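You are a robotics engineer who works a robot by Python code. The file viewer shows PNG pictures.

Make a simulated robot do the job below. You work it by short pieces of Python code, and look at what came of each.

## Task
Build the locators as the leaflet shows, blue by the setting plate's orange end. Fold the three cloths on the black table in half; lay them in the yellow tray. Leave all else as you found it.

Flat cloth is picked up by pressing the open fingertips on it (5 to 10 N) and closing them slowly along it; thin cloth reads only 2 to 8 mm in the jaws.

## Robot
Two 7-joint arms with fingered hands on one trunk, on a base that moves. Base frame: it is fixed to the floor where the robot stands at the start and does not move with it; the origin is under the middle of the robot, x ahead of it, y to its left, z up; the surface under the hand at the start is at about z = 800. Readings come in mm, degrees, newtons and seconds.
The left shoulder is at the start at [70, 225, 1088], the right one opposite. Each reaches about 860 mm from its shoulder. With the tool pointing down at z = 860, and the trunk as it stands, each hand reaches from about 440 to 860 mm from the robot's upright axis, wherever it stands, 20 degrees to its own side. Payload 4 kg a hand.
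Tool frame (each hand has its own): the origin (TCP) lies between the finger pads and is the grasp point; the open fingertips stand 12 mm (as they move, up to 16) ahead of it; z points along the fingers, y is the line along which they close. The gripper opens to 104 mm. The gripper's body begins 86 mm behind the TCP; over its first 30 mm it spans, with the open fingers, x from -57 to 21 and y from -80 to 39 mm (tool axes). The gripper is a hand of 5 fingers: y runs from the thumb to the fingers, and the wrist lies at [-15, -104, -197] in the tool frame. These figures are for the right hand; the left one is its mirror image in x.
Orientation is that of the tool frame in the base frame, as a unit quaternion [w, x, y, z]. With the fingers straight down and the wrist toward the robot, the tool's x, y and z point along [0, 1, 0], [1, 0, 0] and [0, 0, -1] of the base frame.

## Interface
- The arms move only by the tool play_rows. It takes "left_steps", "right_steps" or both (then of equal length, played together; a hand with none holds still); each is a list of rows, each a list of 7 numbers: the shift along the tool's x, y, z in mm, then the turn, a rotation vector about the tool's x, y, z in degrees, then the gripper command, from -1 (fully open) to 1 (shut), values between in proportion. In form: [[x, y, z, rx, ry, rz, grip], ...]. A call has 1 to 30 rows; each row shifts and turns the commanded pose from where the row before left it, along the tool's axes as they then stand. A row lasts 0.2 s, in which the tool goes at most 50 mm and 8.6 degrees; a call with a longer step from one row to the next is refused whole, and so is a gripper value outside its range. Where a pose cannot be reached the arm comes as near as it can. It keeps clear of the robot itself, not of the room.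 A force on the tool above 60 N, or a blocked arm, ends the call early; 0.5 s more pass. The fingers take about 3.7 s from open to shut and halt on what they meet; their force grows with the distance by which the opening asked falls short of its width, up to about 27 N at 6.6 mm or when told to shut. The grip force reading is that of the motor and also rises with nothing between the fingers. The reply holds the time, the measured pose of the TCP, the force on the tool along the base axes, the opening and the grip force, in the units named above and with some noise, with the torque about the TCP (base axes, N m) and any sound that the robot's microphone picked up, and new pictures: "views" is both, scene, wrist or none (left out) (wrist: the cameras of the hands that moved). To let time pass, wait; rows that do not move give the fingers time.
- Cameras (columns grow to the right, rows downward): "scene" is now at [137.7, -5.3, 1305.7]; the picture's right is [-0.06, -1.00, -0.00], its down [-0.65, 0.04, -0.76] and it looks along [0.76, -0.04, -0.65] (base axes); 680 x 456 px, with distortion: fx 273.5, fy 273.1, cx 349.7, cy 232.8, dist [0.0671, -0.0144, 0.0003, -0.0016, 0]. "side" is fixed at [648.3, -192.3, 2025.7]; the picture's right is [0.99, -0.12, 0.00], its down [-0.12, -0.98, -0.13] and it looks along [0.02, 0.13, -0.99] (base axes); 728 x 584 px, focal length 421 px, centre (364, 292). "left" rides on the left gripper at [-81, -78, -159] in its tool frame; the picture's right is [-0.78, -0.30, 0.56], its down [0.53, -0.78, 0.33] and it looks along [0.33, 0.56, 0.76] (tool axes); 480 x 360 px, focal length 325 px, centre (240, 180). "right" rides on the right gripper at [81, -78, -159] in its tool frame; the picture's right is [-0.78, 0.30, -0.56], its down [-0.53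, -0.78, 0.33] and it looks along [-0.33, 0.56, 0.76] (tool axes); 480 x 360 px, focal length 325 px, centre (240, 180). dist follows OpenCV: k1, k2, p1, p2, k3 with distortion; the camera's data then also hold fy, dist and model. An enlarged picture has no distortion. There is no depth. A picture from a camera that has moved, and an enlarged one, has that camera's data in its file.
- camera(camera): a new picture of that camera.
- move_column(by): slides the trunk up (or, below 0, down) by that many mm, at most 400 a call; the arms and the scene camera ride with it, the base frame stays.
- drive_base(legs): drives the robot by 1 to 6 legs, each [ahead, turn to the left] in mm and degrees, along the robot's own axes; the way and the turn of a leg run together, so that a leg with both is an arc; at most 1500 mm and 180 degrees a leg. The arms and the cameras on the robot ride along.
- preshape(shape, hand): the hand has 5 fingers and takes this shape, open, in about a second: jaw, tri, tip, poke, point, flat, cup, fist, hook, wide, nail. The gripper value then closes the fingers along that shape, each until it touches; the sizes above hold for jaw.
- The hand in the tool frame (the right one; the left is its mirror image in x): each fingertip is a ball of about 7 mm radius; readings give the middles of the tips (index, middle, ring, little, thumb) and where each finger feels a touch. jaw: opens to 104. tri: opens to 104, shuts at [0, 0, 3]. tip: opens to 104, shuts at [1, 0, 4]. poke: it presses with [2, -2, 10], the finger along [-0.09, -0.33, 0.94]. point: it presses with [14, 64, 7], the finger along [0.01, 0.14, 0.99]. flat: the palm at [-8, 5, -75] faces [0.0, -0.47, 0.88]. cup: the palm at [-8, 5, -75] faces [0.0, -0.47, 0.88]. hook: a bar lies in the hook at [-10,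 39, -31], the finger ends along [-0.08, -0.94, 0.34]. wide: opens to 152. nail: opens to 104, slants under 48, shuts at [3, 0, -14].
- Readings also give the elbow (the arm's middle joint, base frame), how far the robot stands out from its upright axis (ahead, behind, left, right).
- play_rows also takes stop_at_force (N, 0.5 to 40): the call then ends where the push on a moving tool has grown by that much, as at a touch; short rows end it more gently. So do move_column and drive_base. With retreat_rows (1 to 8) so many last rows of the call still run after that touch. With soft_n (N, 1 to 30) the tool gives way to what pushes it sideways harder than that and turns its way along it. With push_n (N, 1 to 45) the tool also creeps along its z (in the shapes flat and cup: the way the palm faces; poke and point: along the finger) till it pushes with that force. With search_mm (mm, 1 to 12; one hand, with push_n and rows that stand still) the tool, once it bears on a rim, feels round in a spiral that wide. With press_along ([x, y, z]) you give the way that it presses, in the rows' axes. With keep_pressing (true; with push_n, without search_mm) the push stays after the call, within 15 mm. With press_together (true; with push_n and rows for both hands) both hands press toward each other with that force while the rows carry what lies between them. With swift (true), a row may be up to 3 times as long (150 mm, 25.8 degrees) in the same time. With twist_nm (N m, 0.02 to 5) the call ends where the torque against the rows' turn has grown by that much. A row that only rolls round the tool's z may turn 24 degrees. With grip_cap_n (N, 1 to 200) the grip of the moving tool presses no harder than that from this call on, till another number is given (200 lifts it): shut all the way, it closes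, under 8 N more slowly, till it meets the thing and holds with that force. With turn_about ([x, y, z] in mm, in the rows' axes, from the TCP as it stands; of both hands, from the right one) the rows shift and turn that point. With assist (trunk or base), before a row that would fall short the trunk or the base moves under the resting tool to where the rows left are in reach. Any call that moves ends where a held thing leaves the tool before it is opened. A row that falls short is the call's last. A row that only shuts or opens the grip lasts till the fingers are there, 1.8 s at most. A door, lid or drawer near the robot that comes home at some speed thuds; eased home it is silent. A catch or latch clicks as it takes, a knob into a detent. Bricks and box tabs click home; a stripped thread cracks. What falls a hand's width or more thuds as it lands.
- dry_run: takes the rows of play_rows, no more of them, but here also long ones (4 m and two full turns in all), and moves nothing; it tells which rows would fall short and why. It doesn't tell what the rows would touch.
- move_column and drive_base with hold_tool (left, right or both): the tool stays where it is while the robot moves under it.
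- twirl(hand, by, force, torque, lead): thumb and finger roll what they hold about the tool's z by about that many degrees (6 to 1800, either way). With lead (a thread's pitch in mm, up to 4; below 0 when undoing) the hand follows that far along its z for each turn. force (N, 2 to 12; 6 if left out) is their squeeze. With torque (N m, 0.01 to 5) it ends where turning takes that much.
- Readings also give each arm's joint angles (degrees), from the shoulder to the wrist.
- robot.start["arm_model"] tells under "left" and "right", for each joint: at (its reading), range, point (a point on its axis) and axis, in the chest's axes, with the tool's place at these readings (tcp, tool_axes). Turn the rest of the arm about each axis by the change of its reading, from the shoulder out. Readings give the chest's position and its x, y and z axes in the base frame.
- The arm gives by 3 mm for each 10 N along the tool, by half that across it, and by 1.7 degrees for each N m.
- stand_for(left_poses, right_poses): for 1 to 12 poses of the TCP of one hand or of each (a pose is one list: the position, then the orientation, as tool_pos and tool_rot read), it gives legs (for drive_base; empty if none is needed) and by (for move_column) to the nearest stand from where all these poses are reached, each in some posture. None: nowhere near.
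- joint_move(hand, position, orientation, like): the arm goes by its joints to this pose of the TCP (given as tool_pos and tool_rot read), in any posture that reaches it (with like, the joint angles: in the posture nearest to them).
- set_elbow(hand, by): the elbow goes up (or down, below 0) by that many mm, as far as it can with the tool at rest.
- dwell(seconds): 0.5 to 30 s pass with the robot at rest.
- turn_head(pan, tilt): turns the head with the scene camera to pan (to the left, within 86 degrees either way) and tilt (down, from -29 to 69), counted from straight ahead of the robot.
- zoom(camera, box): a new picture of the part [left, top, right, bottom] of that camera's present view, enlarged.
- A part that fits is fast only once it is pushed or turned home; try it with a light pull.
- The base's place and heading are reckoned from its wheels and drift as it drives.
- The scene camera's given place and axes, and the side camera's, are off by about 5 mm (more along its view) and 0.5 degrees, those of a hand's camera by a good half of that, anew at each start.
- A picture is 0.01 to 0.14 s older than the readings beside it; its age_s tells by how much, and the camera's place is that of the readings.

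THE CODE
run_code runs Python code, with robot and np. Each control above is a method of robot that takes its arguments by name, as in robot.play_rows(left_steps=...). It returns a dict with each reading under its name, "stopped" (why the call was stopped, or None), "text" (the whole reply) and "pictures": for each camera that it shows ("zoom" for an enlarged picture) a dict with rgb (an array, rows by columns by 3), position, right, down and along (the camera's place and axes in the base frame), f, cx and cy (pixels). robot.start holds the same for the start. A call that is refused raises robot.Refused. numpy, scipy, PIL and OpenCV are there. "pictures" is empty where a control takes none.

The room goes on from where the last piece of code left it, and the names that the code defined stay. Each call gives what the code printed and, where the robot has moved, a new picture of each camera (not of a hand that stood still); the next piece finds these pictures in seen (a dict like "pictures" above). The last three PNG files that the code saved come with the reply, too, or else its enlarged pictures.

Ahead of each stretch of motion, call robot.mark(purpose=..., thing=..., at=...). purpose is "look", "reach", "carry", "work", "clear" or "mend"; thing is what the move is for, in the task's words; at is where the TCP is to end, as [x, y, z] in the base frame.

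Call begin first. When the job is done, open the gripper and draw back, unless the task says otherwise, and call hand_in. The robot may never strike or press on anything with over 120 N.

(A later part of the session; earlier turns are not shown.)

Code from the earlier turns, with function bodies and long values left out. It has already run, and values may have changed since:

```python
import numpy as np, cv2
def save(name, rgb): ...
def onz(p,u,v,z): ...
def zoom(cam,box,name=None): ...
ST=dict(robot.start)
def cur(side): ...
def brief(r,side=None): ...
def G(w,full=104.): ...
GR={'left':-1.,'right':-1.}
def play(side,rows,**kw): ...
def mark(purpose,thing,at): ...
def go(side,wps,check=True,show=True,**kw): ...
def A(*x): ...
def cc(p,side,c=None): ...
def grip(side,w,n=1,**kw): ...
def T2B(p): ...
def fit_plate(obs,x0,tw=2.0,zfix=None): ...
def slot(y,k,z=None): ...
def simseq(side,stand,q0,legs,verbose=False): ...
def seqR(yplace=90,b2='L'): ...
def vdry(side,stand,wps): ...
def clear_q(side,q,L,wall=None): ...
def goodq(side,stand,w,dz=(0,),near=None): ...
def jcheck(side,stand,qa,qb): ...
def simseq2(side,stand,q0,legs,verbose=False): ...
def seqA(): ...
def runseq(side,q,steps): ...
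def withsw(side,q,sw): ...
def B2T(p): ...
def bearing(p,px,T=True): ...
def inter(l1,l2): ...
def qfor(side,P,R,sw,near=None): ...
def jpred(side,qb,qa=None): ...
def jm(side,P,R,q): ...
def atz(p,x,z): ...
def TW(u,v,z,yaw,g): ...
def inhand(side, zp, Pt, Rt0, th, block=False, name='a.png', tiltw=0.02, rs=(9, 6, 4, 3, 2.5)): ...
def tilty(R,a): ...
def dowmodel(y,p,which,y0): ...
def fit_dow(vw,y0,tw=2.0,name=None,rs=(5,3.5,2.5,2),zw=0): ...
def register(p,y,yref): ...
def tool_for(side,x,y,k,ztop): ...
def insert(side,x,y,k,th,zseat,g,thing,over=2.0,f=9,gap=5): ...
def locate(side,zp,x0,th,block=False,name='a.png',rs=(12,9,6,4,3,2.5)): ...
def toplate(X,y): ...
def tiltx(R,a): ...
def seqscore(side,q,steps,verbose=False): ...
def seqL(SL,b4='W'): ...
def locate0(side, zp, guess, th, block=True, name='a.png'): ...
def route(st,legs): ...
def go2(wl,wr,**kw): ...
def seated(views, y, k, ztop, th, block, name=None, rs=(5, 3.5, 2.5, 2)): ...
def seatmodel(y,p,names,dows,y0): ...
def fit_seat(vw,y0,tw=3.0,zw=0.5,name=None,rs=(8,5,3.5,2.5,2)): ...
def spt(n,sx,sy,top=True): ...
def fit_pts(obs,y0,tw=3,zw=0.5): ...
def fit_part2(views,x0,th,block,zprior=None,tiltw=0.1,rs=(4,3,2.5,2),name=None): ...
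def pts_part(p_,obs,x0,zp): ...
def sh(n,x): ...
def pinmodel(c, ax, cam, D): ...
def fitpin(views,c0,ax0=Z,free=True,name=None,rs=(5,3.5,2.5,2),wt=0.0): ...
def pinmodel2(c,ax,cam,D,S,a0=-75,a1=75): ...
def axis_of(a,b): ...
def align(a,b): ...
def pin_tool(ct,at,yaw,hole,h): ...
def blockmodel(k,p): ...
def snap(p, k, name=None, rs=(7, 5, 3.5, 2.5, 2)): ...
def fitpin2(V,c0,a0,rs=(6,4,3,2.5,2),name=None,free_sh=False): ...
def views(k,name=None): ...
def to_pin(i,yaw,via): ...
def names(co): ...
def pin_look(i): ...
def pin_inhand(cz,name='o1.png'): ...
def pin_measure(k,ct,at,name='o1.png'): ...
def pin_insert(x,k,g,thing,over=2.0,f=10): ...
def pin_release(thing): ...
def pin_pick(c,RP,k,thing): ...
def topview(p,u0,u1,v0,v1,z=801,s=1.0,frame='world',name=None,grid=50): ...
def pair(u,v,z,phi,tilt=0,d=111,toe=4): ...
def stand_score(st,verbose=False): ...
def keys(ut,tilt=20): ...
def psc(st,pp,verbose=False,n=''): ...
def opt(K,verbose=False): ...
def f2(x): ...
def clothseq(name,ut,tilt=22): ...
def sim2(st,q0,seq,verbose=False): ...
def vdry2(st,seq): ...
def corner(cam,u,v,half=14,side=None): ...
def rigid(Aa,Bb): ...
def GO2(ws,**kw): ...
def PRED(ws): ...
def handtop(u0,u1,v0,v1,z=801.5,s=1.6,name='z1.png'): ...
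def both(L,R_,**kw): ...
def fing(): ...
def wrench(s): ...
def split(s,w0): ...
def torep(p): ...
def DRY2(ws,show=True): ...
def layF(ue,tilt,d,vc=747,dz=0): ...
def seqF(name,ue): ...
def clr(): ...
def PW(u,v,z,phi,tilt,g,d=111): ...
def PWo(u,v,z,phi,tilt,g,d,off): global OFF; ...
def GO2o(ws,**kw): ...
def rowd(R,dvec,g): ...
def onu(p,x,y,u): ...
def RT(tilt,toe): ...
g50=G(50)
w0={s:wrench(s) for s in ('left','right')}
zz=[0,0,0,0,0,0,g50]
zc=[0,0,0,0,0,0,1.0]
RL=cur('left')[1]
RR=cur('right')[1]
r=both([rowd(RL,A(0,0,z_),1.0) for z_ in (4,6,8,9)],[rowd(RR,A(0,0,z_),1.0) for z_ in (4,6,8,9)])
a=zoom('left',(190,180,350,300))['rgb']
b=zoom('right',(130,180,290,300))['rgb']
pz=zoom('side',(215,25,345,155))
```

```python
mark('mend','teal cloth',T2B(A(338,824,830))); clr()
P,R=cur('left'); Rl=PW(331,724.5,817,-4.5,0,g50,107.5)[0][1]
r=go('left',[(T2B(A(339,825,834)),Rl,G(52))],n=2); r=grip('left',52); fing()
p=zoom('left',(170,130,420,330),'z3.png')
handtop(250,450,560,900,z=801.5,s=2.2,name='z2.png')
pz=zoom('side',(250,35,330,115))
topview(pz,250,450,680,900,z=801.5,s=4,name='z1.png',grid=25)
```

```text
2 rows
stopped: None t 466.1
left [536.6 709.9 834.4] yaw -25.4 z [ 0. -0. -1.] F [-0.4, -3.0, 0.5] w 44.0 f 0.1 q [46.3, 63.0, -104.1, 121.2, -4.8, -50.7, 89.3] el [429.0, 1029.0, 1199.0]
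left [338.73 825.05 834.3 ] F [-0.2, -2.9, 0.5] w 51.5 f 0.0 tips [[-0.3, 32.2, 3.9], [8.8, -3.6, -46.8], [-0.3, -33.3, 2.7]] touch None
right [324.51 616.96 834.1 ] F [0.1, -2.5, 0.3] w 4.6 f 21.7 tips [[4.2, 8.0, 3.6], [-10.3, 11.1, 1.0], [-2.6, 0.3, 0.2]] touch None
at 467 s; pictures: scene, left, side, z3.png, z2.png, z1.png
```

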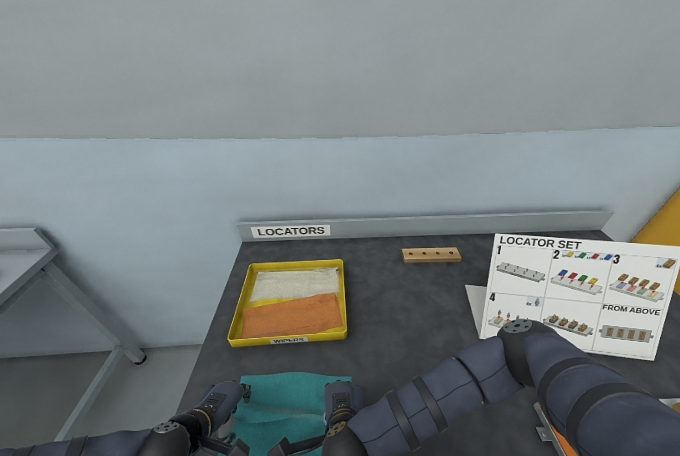

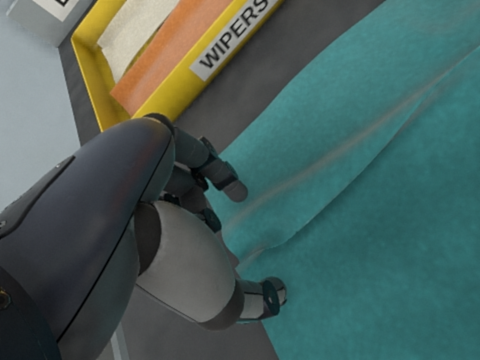

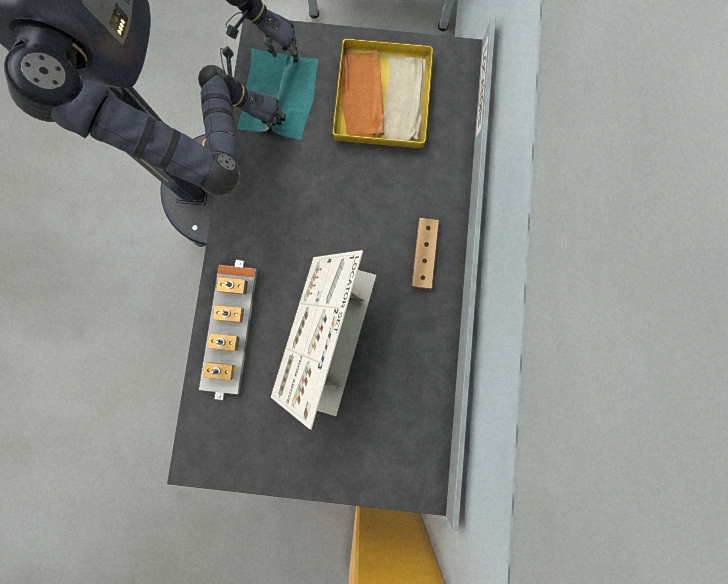

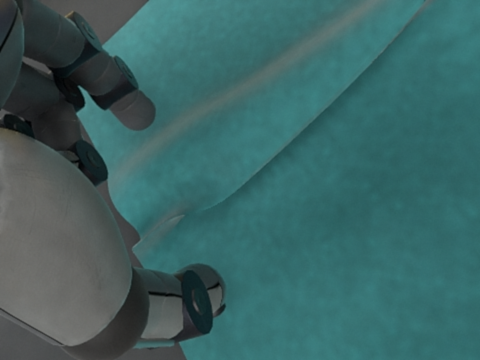

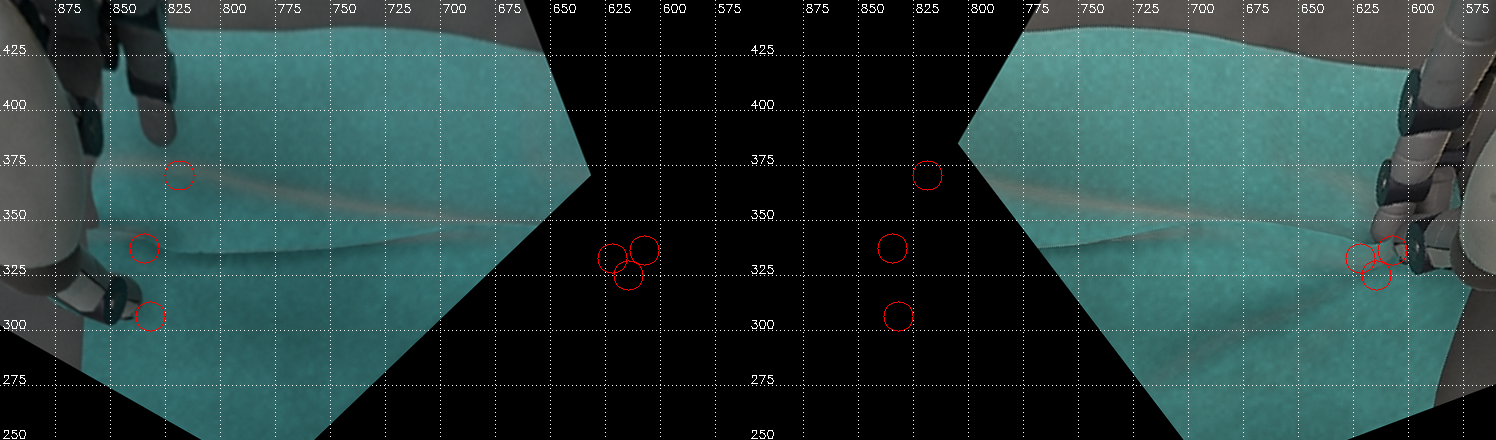

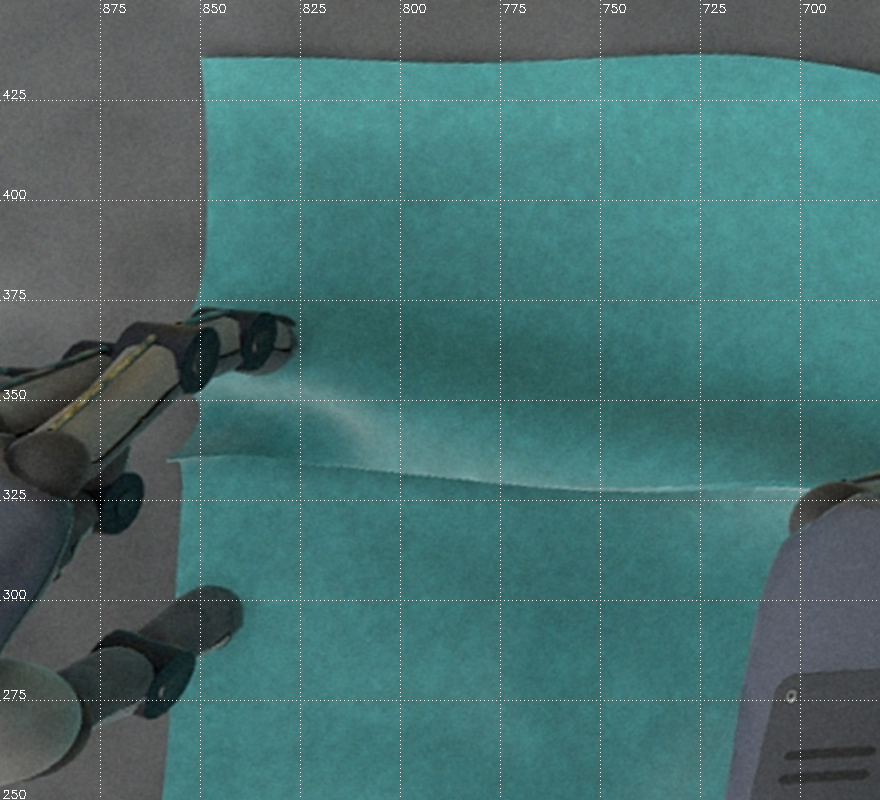

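```python
mark('mend','teal cloth',T2B(A(340,823,812))); clr(); g58=G(58)
r=go('left',[(T2B(A(340.5,823,816.5)),Rl,g58)],n=3); w0['left']=wrench('left')
r=play('left',[[0,0,0,0,0,0,g58]]*5,push_n=7.5); fing(); split('left',w0['left'])
r=play('left',[[0,0,0,0,0,0,G(18)]]*2,push_n=7.5); brief(r,'left'); fing(); split('left',w0['left'])
p=zoom('left',(170,130,420,330),'z3.png')
pz=zoom('side',(215,25,345,155))
topview(pz,160,490,540,910,z=801.5,s=2.6,name='z1.png',grid=25)
```

```text
3 rows
stopped: None t 467.6
left [538.5 707.7 816.2] yaw -24.9 z [ 0. -0. -1.] F [0.0, -3.1, -0.6] w 57.4 f 0.0 q [44.3, 60.9, -103.6, 117.8, -6.6, -49.9, 90.9] el [431.0, 1022.0, 1188.0]
left [341.4  822.51 812.  ] F [-0.3, -1.2, 7.9] w 58.7 f 0.2 tips [[0.2, 36.4, 3.5], [8.8, -3.6, -46.8], [0.9, -36.9, 2.4]] touch None
right [324.02 616.85 834.  ] F [-0.2, -2.5, 0.3] w 4.6 f 21.8 tips [[4.2, 8.0, 3.6], [-10.3, 11.1, 1.0], [-2.6, 0.3, 0.2]] touch None
left dF [-0.3  1.9  8.5] load at tool x,y [ 15. -16.]
stopped: None t 470.4
left [538.5 706.7 809.8] yaw -25.0 z [ 0. -0. -1.] F [0.2, -4.1, 1.9] w 22.2 f 13.9 q [43.5, 60.2, -103.3, 116.6, -7.3, -49.5, 91.4] el [431.0, 1019.0, 1184.0]
left [341.35 822.3  809.8 ] F [0.2, -4.1, 1.9] w 22.2 f 13.9 tips [[-2.4, 6.0, -0.8], [8.5, -3.2, -53.0], [-0.3, -9.2, -1.0]] touch None
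right [324.58 616.67 834.1 ] F [-0.3, -2.0, 1.2] w 4.6 f 22.2 tips [[4.2, 8.0, 3.6], [-10.3, 11.1, 1.0], [-2.6, 0.3, 0.2]] touch None
left dF [ 0.2 -1.   2.5] load at tool x,y [-12. -16.]
at 471 s; pictures: scene, left, side, z3.png, z1.png
```

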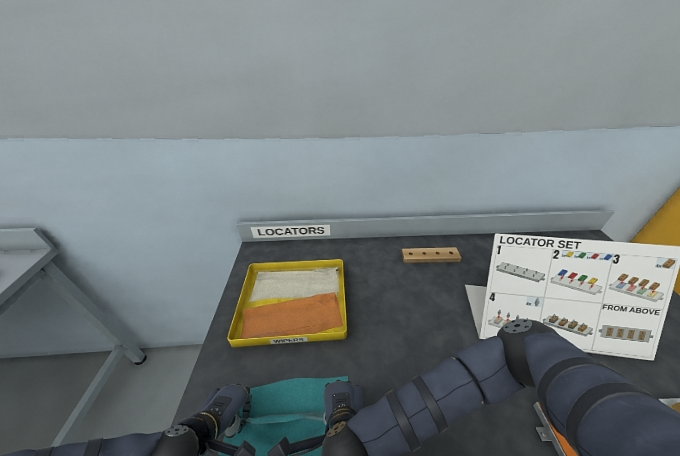

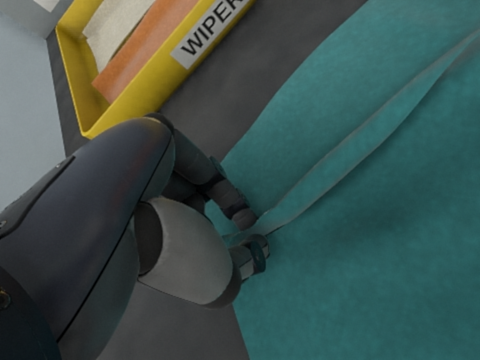

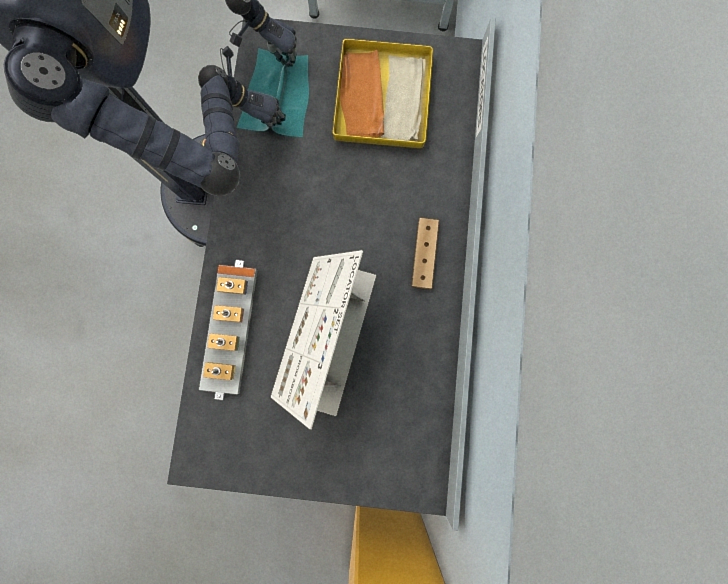

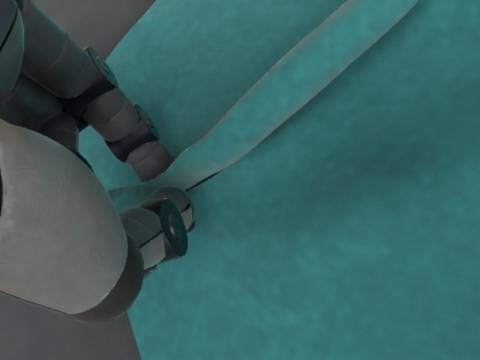

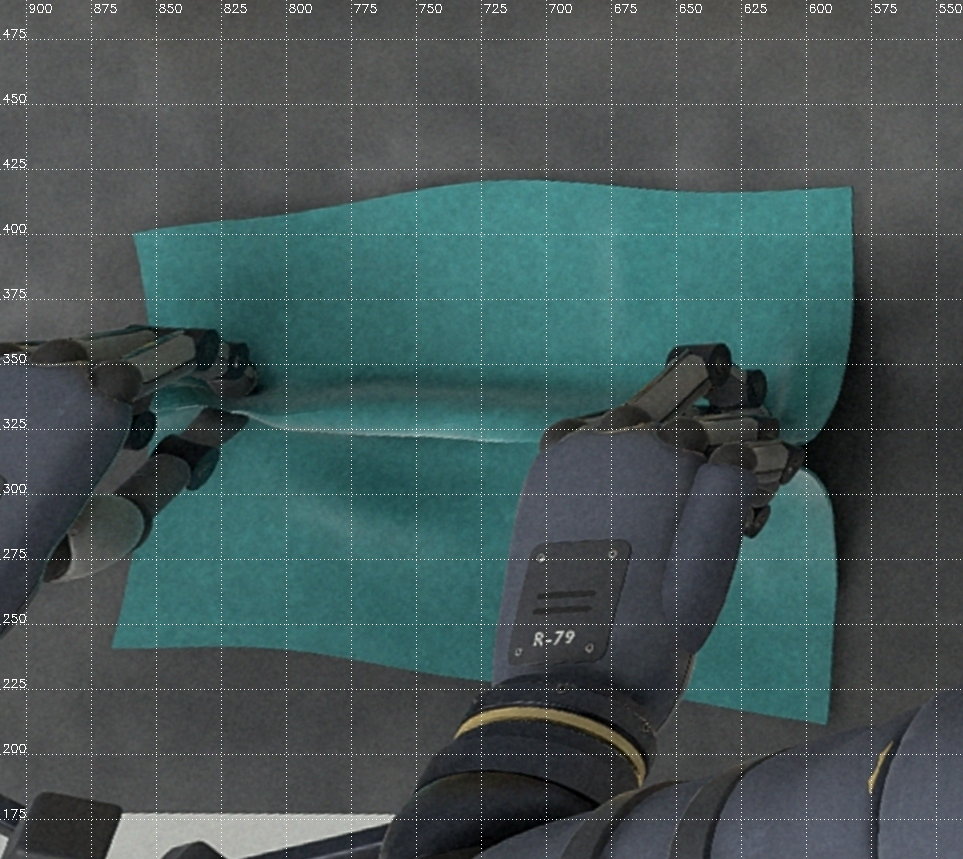

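```python
GR['left']=1.0
for u0,tl in [(300,0),(280,0),(260,0),(280,-8),(250,-8)]:
    ws=[(330,720,880,-3,0,1.0,103),(u0,720,935,0,tl,1.0,103),(u0+30,720,890,0,tl/2,1.0,103),(u0+70,720,850,0,5,1.0,103),(u0+105,720,826,0,10,1.0,103)]
    print(u0,tl); PRED(ws); DRY2(ws)
GR['left']=G(18)
print(np.linalg.norm((cur('left')[0]-cur('right')[0])[:2])/2)
```

```text
300 0
rows 9 hand clr 565 arm clr 660 jointmargin 2 err 0 elbowz 1175 q [  44.   57. -100.  112.  -15.  -52.   98.] el [ 440. 1007. 1175.]
rows 7 hand clr 367 arm clr 285 jointmargin 15 err 0 elbowz 1133 q [  57.   14. -116.  100.    1.  -79.  109.] el [ 391.  217. 1134.]
every row is in reach
280 0
rows 10 hand clr 567 arm clr 667 jointmargin 1 err 16 elbowz 1175 q [  42.   58. -101.  115.  -18.  -54.  100.] el [ 433. 1013. 1175.]
rows 9 hand clr 371 arm clr 286 jointmargin 11 err 0 elbowz 1129 q [  56.   14. -117.  102.   -0.  -82.  111.] el [ 388.  219. 1129.]
left hand would fall short: row 2 (row 2: joint 4 at its end (1 is at the shoulder); short by 5.0 mm and 0.0 degrees; another posture of the arm reaches the last pose; with assist the robot looks for a place from which the rows are in reach)
260 0
rows 10 hand clr 570 arm clr 674 jointmargin 1 err 33 elbowz 1175 q [  40.   60. -102.  117.  -21.  -56.  101.] el [ 425. 1018. 1175.]
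rows 9 hand clr 376 arm clr 286 jointmargin 8 err 0 elbowz 1122 q [  54.   14. -118.  104.   -2.  -85.  111.] el [ 384.  221. 1122.]
left hand would fall short: row 2 (row 2: joint 4 at its end (1 is at the shoulder); short by 17.0 mm and 1.0 degrees; another posture of the arm reaches the last pose; with assist the robot looks for a place from which the rows are in reach)
280 -8
rows 10 hand clr 567 arm clr 667 jointmargin 1 err 3 elbowz 1176 q [  43.   58. -102.  115.  -18.  -54.  100.] el [ 434. 1012. 1176.]
rows 9 hand clr 371 arm clr 285 jointmargin 17 err 0 elbowz 1130 q [  56.   14. -117.  102.    0.  -82.  111.] el [ 389.  219. 1130.]
every row is in reach
250 -8
rows 11 hand clr 570 arm clr 678 jointmargin 1 err 31 elbowz 1175 q [  39.   60. -102.  118.  -22.  -57.  102.] el [ 421. 1021. 1175.]
rows 9 hand clr 379 arm clr 286 jointmargin 12 err 0 elbowz 1122 q [  55.   13. -119.  105.   -2.  -87.  113.] el [ 385.  223. 1122.]
left hand would fall short: row 2 (row 2: joint 4 at its end (1 is at the shoulder); short by 19.0 mm and 2.0 degrees; another posture of the arm reaches the last pose; with assist the robot looks for a place from which the rows are in reach)
103.15357482898985
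at 471 s; pictures: scene, side
```

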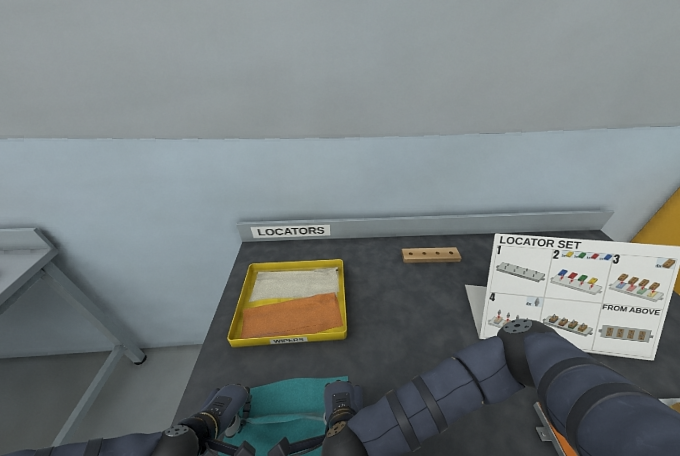

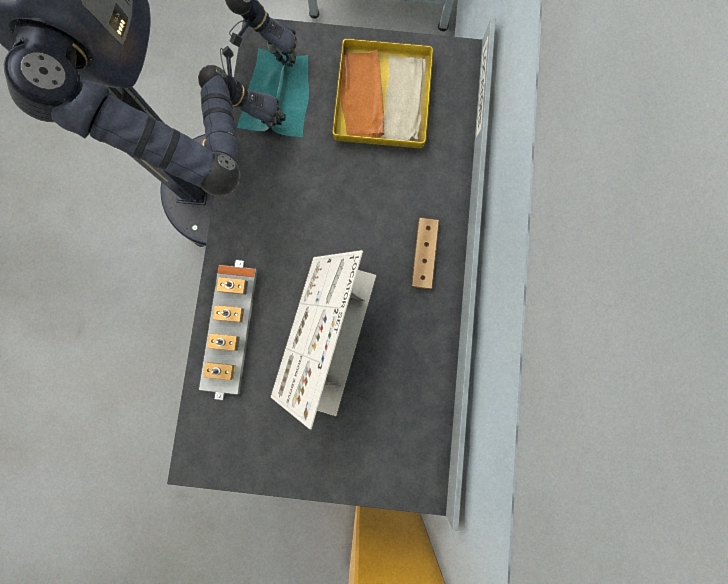

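```python
mark('work','teal cloth',T2B(A(300,720,935))); clr()
PL,RL=cur('left'); PR,RR=cur('right')
r=play('left',[rowd(RL,A(0,0,z_),1.0) for z_ in (0.5,4,7,9)]); brief(r,'left'); fing()
if not r['stopped'] and ST['left_finger_force']>8:
    r=GO2([(329,720,865,-3,0,1.0,103.3),(315,720,905,-1,-2,1.0,103.5),(298,720,938,0,-4,1.0,103.5)],vmax=22); fing()
pz2=zoom('scene',(190,350,390,456),'z3.png')
pz=zoom('side',(215,25,345,155),'z1.png')
```

```text
stopped: None t 472.0
left [538.1 708.  829.3] yaw -24.9 z [ 0. -0. -1.] F [-0.9, -0.6, -0.5] w 8.1 f 14.2 q [44.8, 62.3, -102.8, 120.2, -5.0, -50.8, 89.3] el [428.0, 1027.0, 1194.0]
left [340.66 823.46 829.3 ] F [-0.9, -0.6, -0.5] w 8.1 f 14.2 tips [[-1.7, 6.2, 1.6], [8.4, -1.8, -59.3], [-1.1, -8.8, 0.5]] touch None
right [324.51 616.96 834.1 ] F [-0.2, -2.0, 1.3] w 4.6 f 22.3 tips [[4.2, 8.0, 3.6], [-10.3, 11.1, 1.0], [-2.6, 0.3, 0.2]] touch None
7 rows
stopped: None t 474.5
left [496.1 718.4 938.1] yaw -20.9 z [-0.07  0.01 -1.  ] F [-1.7, -2.1, -1.0] w 6.6 f 13.9 q [51.3, 73.1, -98.8, 142.6, 10.8, -64.5, 82.7] el [406.0, 1060.0, 1244.0]
right [447.6 516.9 938. ] yaw -6.6 z [-0.06  0.02 -1.  ] F [0.9, -1.5, -0.8] w 4.6 f 22.1 q [61.8, 16.0, -106.5, 126.9, 21.9, -98.6, 107.0] el [403.0, 205.0, 1161.0]
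left [297.39 823.62 938.1 ] F [-1.7, -2.1, -1.0] w 6.6 f 13.9 tips [[-1.9, 5.0, 2.2], [8.4, -1.8, -59.3], [0.8, -8.1, 2.3]] touch None
right [297.99 616.37 938.  ] F [0.9, -1.5, -0.8] w 4.6 f 22.1 tips [[4.2, 8.0, 3.6], [-10.3, 11.1, 1.0], [-2.6, 0.3, 0.2]] touch None
at 476 s; pictures: scene, right, left, side, z3.png, z1.png
```

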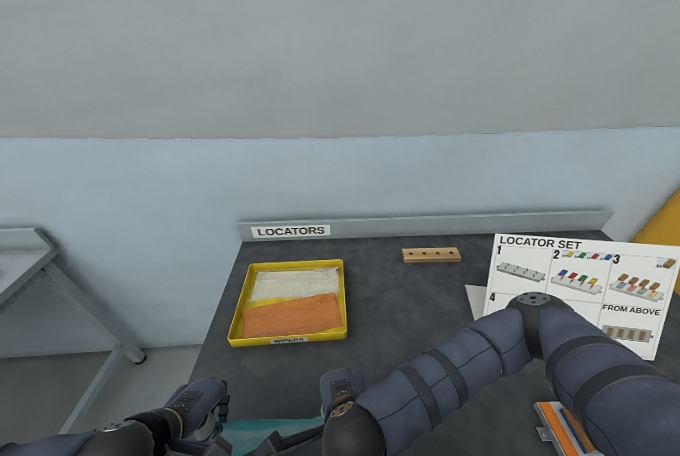

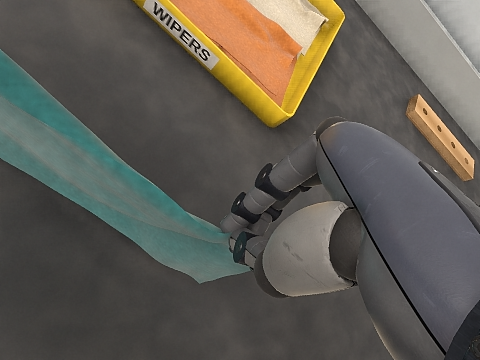

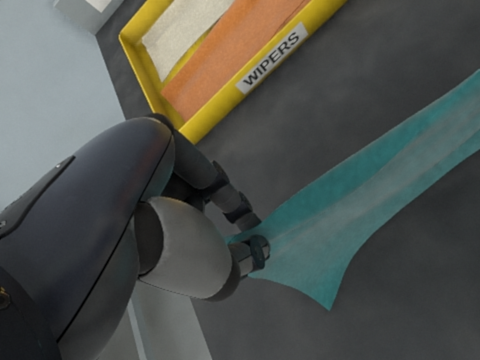

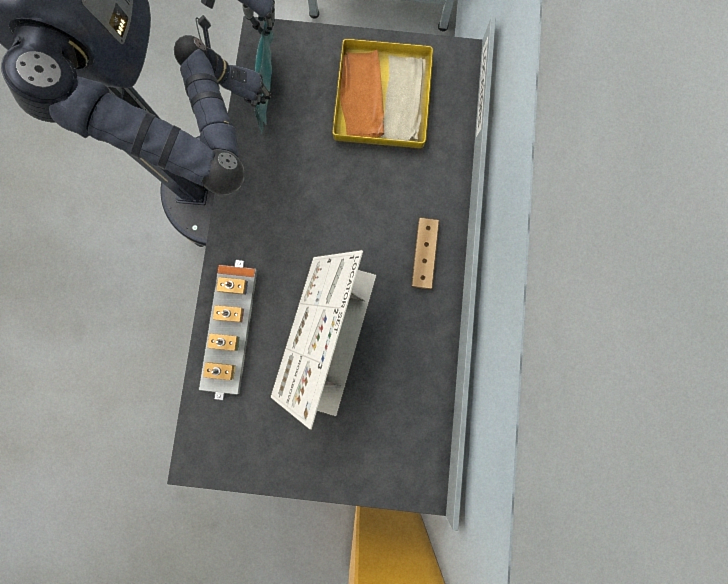

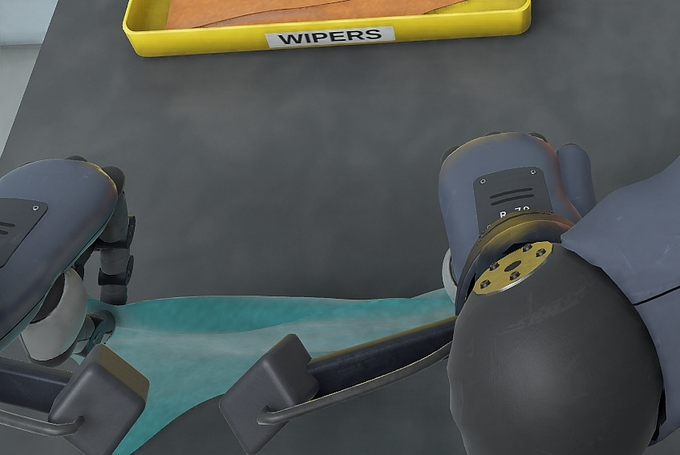

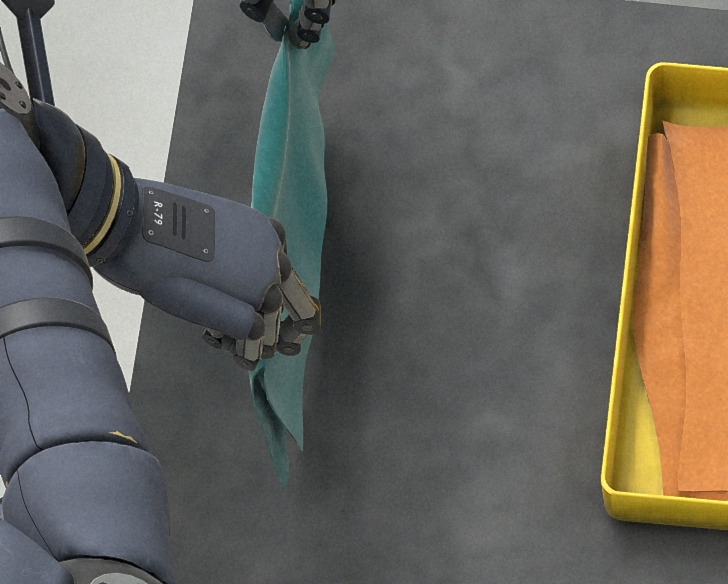

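```python
mark('work','teal cloth',T2B(A(395,720,824))); clr()
r=GO2o([(304,720,920,0,-3,1.0,103.5,(0,0,2)),(328,720,886,0,0,1.0,103.5,(4,0,6)),(358,720,852,0,3,1.0,103.3,(10,0,6)),(382,720,829,0,6,1.0,103,(14,0,2)),(392,720,822,0,7,1.0,103,(16,0,0))],vmax=20); fing()
OFF={'left':A(0,0,0),'right':A(0,0,0)}
pz2=zoom('scene',(190,330,390,456),'z3.png')
pz=zoom('side',(215,25,345,155))
topview(pz,200,520,540,910,z=802,s=2.6,name='z1.png',grid=25)
```

```text
rows 5 hand clr 566 arm clr 662 jointmargin 5 err 0 elbowz 1174 q [ 43.  58. -99. 113. -11. -52.  95.] el [ 435. 1010. 1174.]
rows 5 hand clr 365 arm clr 286 jointmargin 19 err 0 elbowz 1136 q [  57.   15. -114.   99.    5.  -76.  107.] el [ 391.  215. 1136.]
10 rows
stopped: None t 479.9
left [588.2 694.9 821.4] yaw -20.8 z [ 0.12 -0.04 -0.99] F [-0.3, -2.8, -1.0] w 6.6 f 13.9 q [43.2, 57.7, -99.6, 113.1, -11.9, -51.7, 96.0] el [437.0, 1009.0, 1175.0]
right [553.6 491.1 821.6] yaw -6.9 z [ 0.12 -0.03 -0.99] F [0.4, -1.3, 0.8] w 4.6 f 21.6 q [57.4, 14.6, -114.4, 98.8, 5.1, -76.5, 107.7] el [392.0, 215.0, 1137.0]
left [392.44 822.6  821.4 ] F [-0.3, -2.8, -1.0] w 6.6 f 13.9 tips [[-1.9, 5.0, 2.2], [8.4, -1.8, -59.3], [0.8, -8.1, 2.3]] touch None
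right [407.09 616.41 821.6 ] F [0.4, -1.3, 0.8] w 4.6 f 21.6 tips [[4.2, 8.0, 3.6], [-10.3, 11.1, 1.0], [-2.6, 0.3, 0.2]] touch None
at 481 s; pictures: scene, right, left, side, z3.png, z1.png
```

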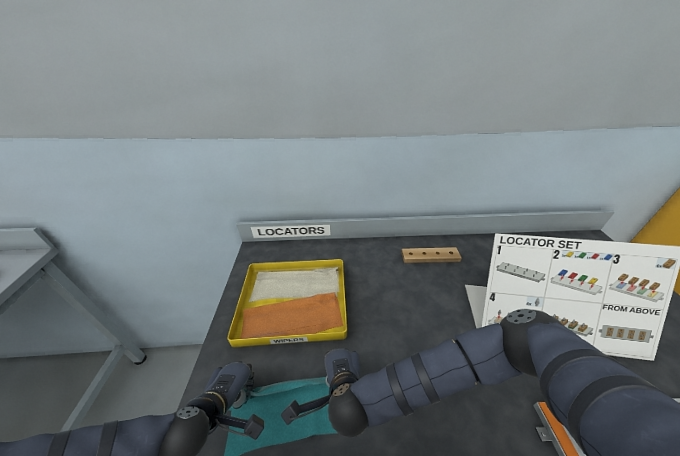

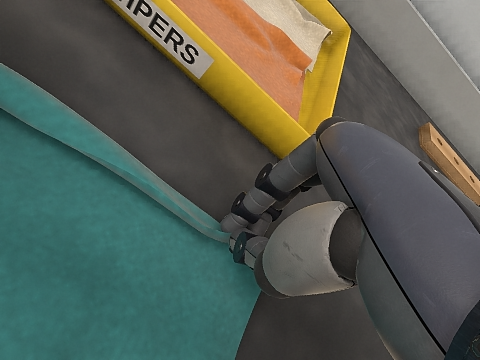

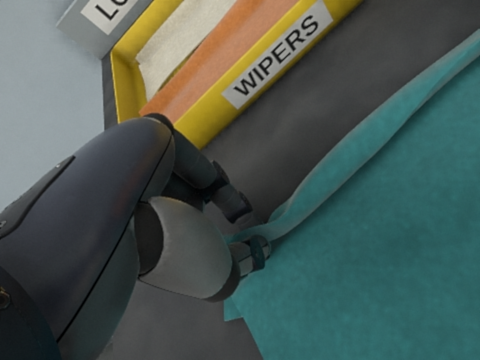

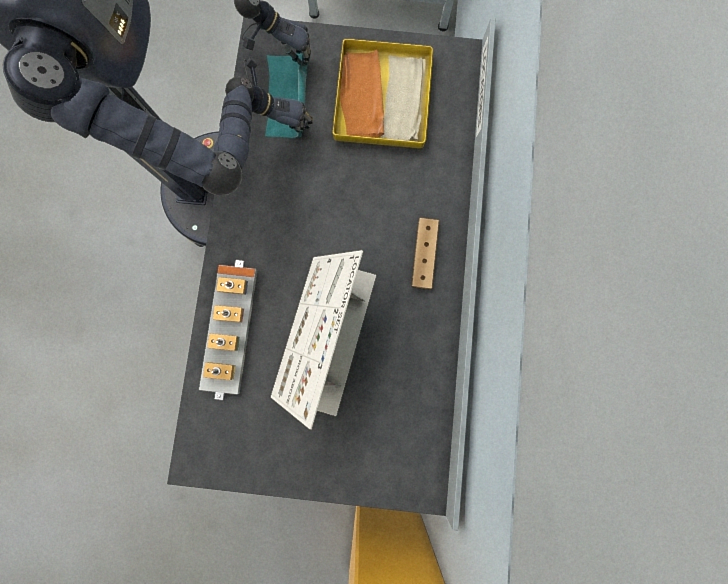

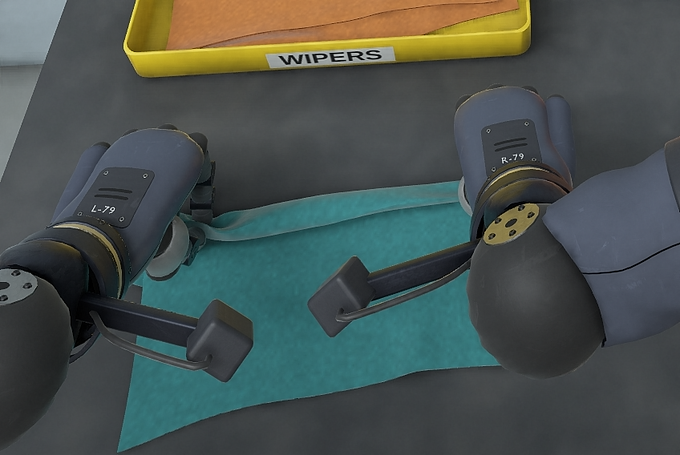

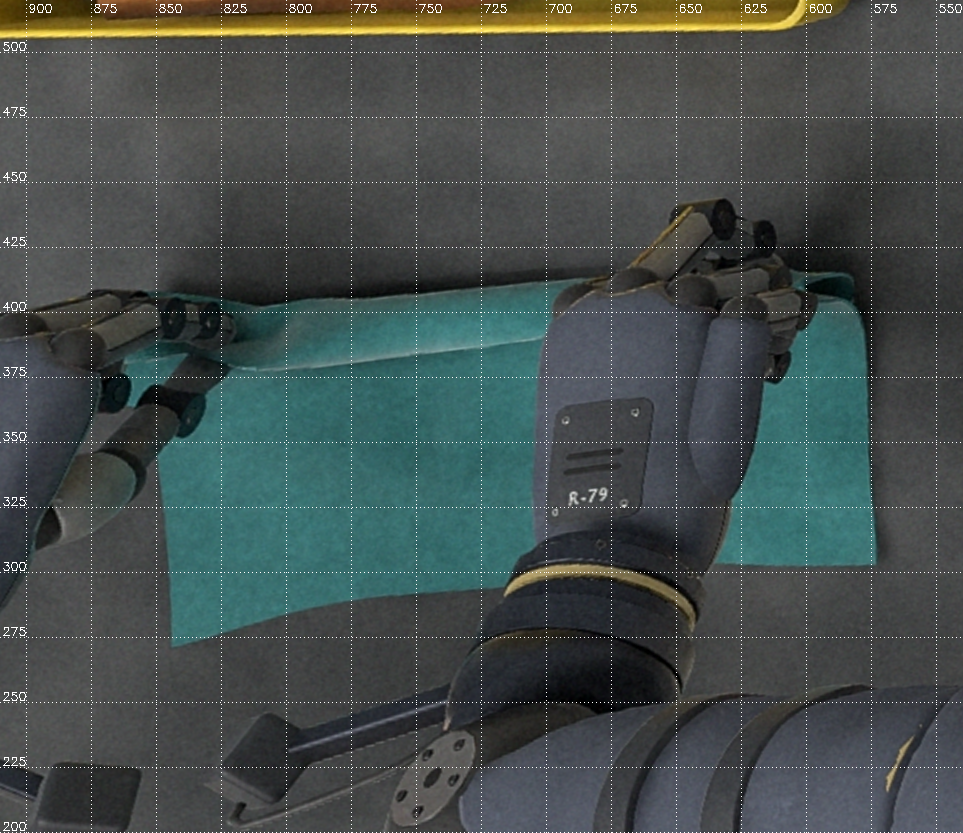

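```python
handtop(260,460,560,900,z=802,s=2.2,name='z2.png')
a=zoom('left',(170,190,370,340))['rgb']; b=zoom('right',(130,190,330,340))['rgb']; save('z3.png',np.hstack([a,b]))
pz=zoom('side',(255,95,325,150),'z1.png')
print(B2T(onz(cc(seen['left'],'left'),224,320,802)))
```

```text
[366.8  871.51 802.  ]
at 487 s; pictures: z2.png, z3.png, z1.png
```

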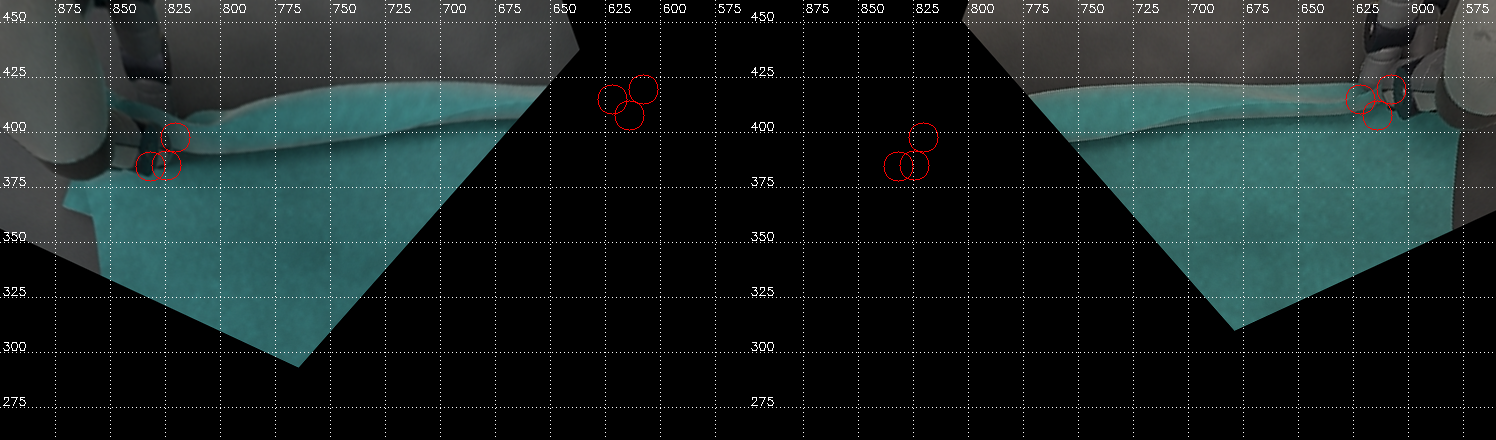

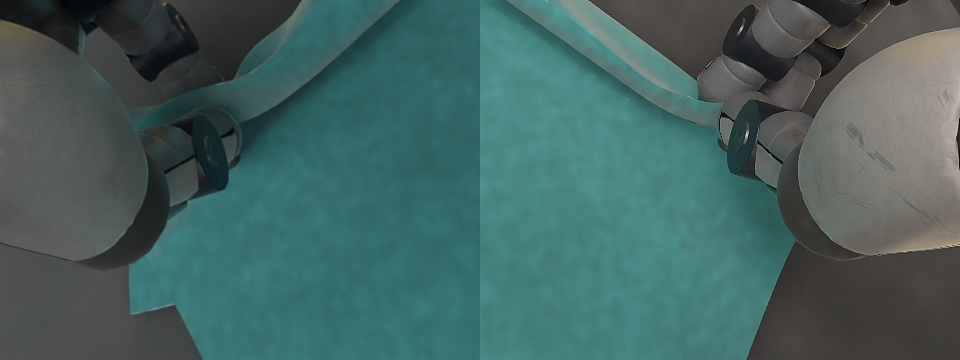

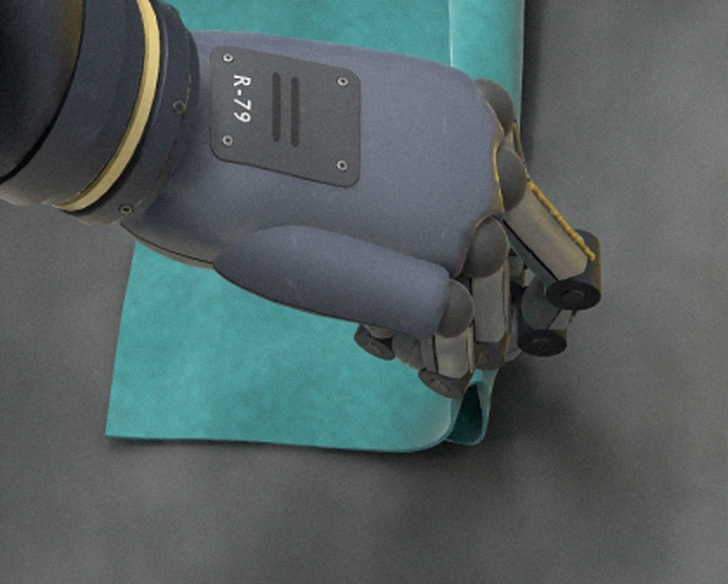

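```python
ws=[(402,722,865,2,4,1.0,103.3),(415,728,930,1,2,1.0,103.5),(445,738,992,0,2,1.0,103.5)]
PRED(ws)
# reach check for the lay, as seen from the stand 90 mm ahead
DRY2(ws+[(640,744,985,0,8,1.0,103.5),(646,744,945,0,8,1.0,103.5),(632,744,900,0,6,1.0,103.5),(600,744,860,0,3,1.0,103.5),(550,744,828,0,0,1.0,103.5)])
mark('carry','teal cloth',T2B(A(535,738,992))); clr()
r=GO2(ws,vmax=26); fing()
pz2=zoom('scene',(190,300,390,430),'z3.png')
pz=zoom('side',(260,5,360,145),'z1.png')
```

```text
rows 6 hand clr 568 arm clr 665 jointmargin 17 err 0 elbowz 1186 q [ 69.  68. -94. 126.  32. -57.  70.] el [ 448. 1038. 1266.]
rows 6 hand clr 370 arm clr 286 jointmargin 30 err 0 elbowz 1148 q [  75.   17. -100.  111.   32.  -85.   95.] el [ 430.  196. 1232.]
every row is in reach
8 rows
stopped: None t 489.1
left [644.3 700.4 991.8] yaw -20.4 z [ 0.04 -0.   -1.  ] F [0.0, -3.4, -1.0] w 6.6 f 13.8 q [68.3, 67.4, -93.0, 126.4, 31.7, -58.2, 69.5] el [448.0, 1036.0, 1264.0]
right [594.7 499.7 991.8] yaw -6.5 z [ 0.04 -0.01 -1.  ] F [0.9, -1.4, -0.5] w 4.6 f 21.8 q [75.1, 16.6, -99.9, 111.3, 31.9, -84.7, 95.1] el [431.0, 196.0, 1232.0]
left [445.64 841.23 991.8 ] F [0.0, -3.4, -1.0] w 6.6 f 13.8 tips [[-1.9, 5.0, 2.2], [8.4, -1.8, -59.3], [0.0, -8.3, 2.1]] touch None
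right [444.98 634.5  991.8 ] F [0.9, -1.4, -0.5] w 4.6 f 21.8 tips [[4.2, 8.0, 3.6], [-10.3, 11.1, 1.0], [-2.6, 0.3, 0.2]] touch None
at 491 s; pictures: scene, right, left, side, z3.png, z1.png
```

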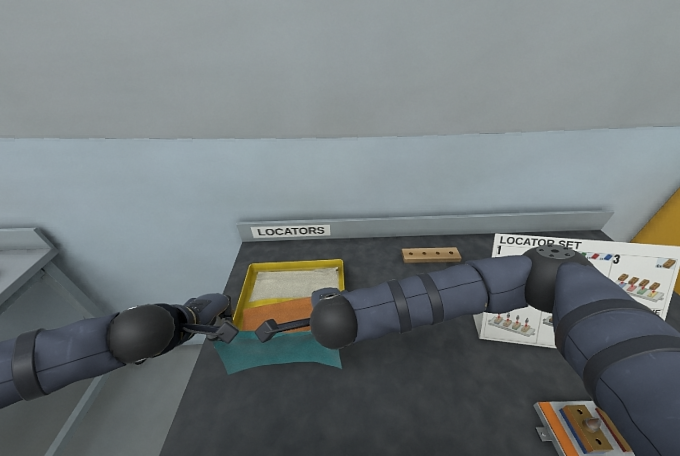

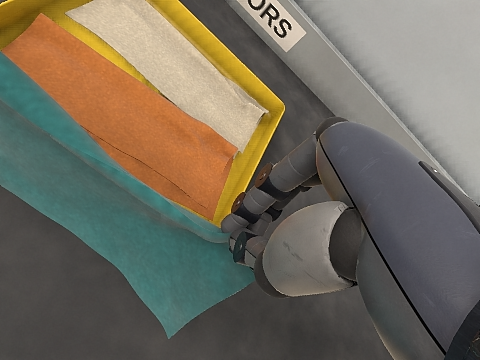

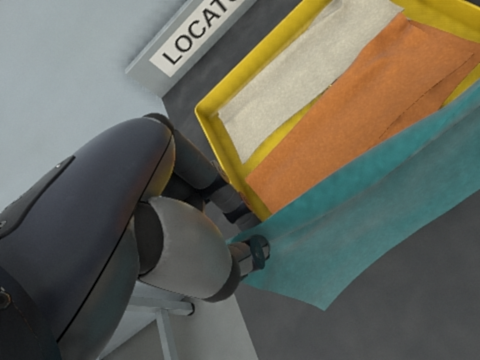

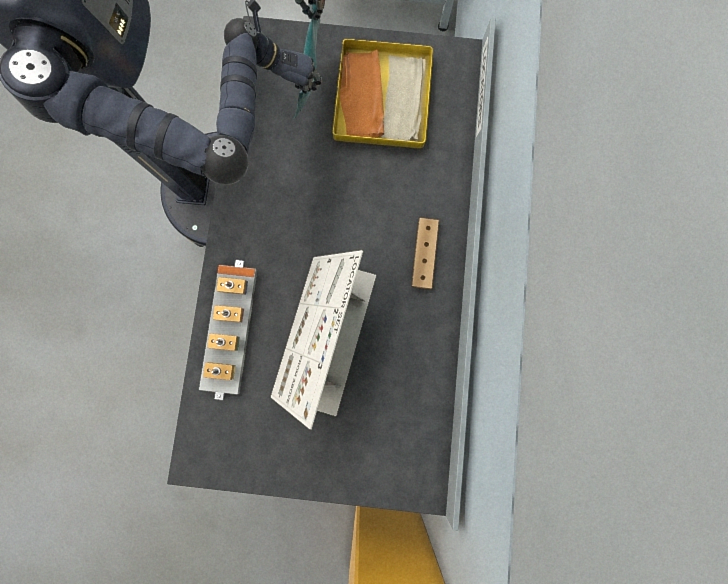

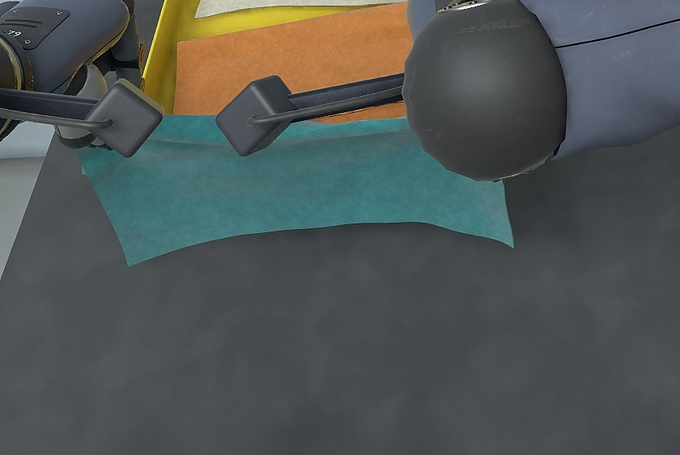

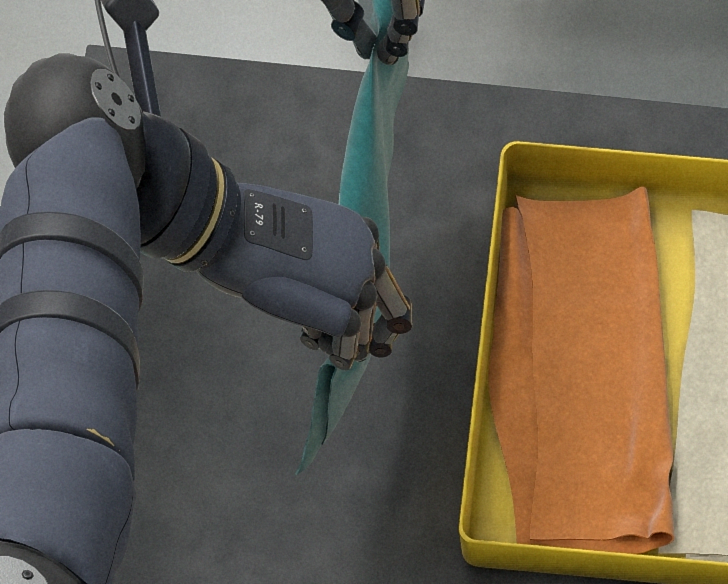

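```python
pS=zoom('scene',(195,310,355,390)); pT=zoom('side',(280,0,340,125)); 
pL=robot.camera(camera='left')['pictures']['left']; pR=robot.camera(camera='right')['pictures']['right']
save('z1.png',cv2.resize(pS['rgb'],None,fx=1.5,fy=1.5,interpolation=cv2.INTER_CUBIC)); save('z2.png',pT['rgb']); save('z3.png',np.hstack([pL['rgb'],pR['rgb']])); print(pS['rgb'].shape,pT['rgb'].shape)
```

```text
(455, 680, 3) (584, 728, 3)
at 496 s; pictures: z1.png, z2.png, z3.png
```

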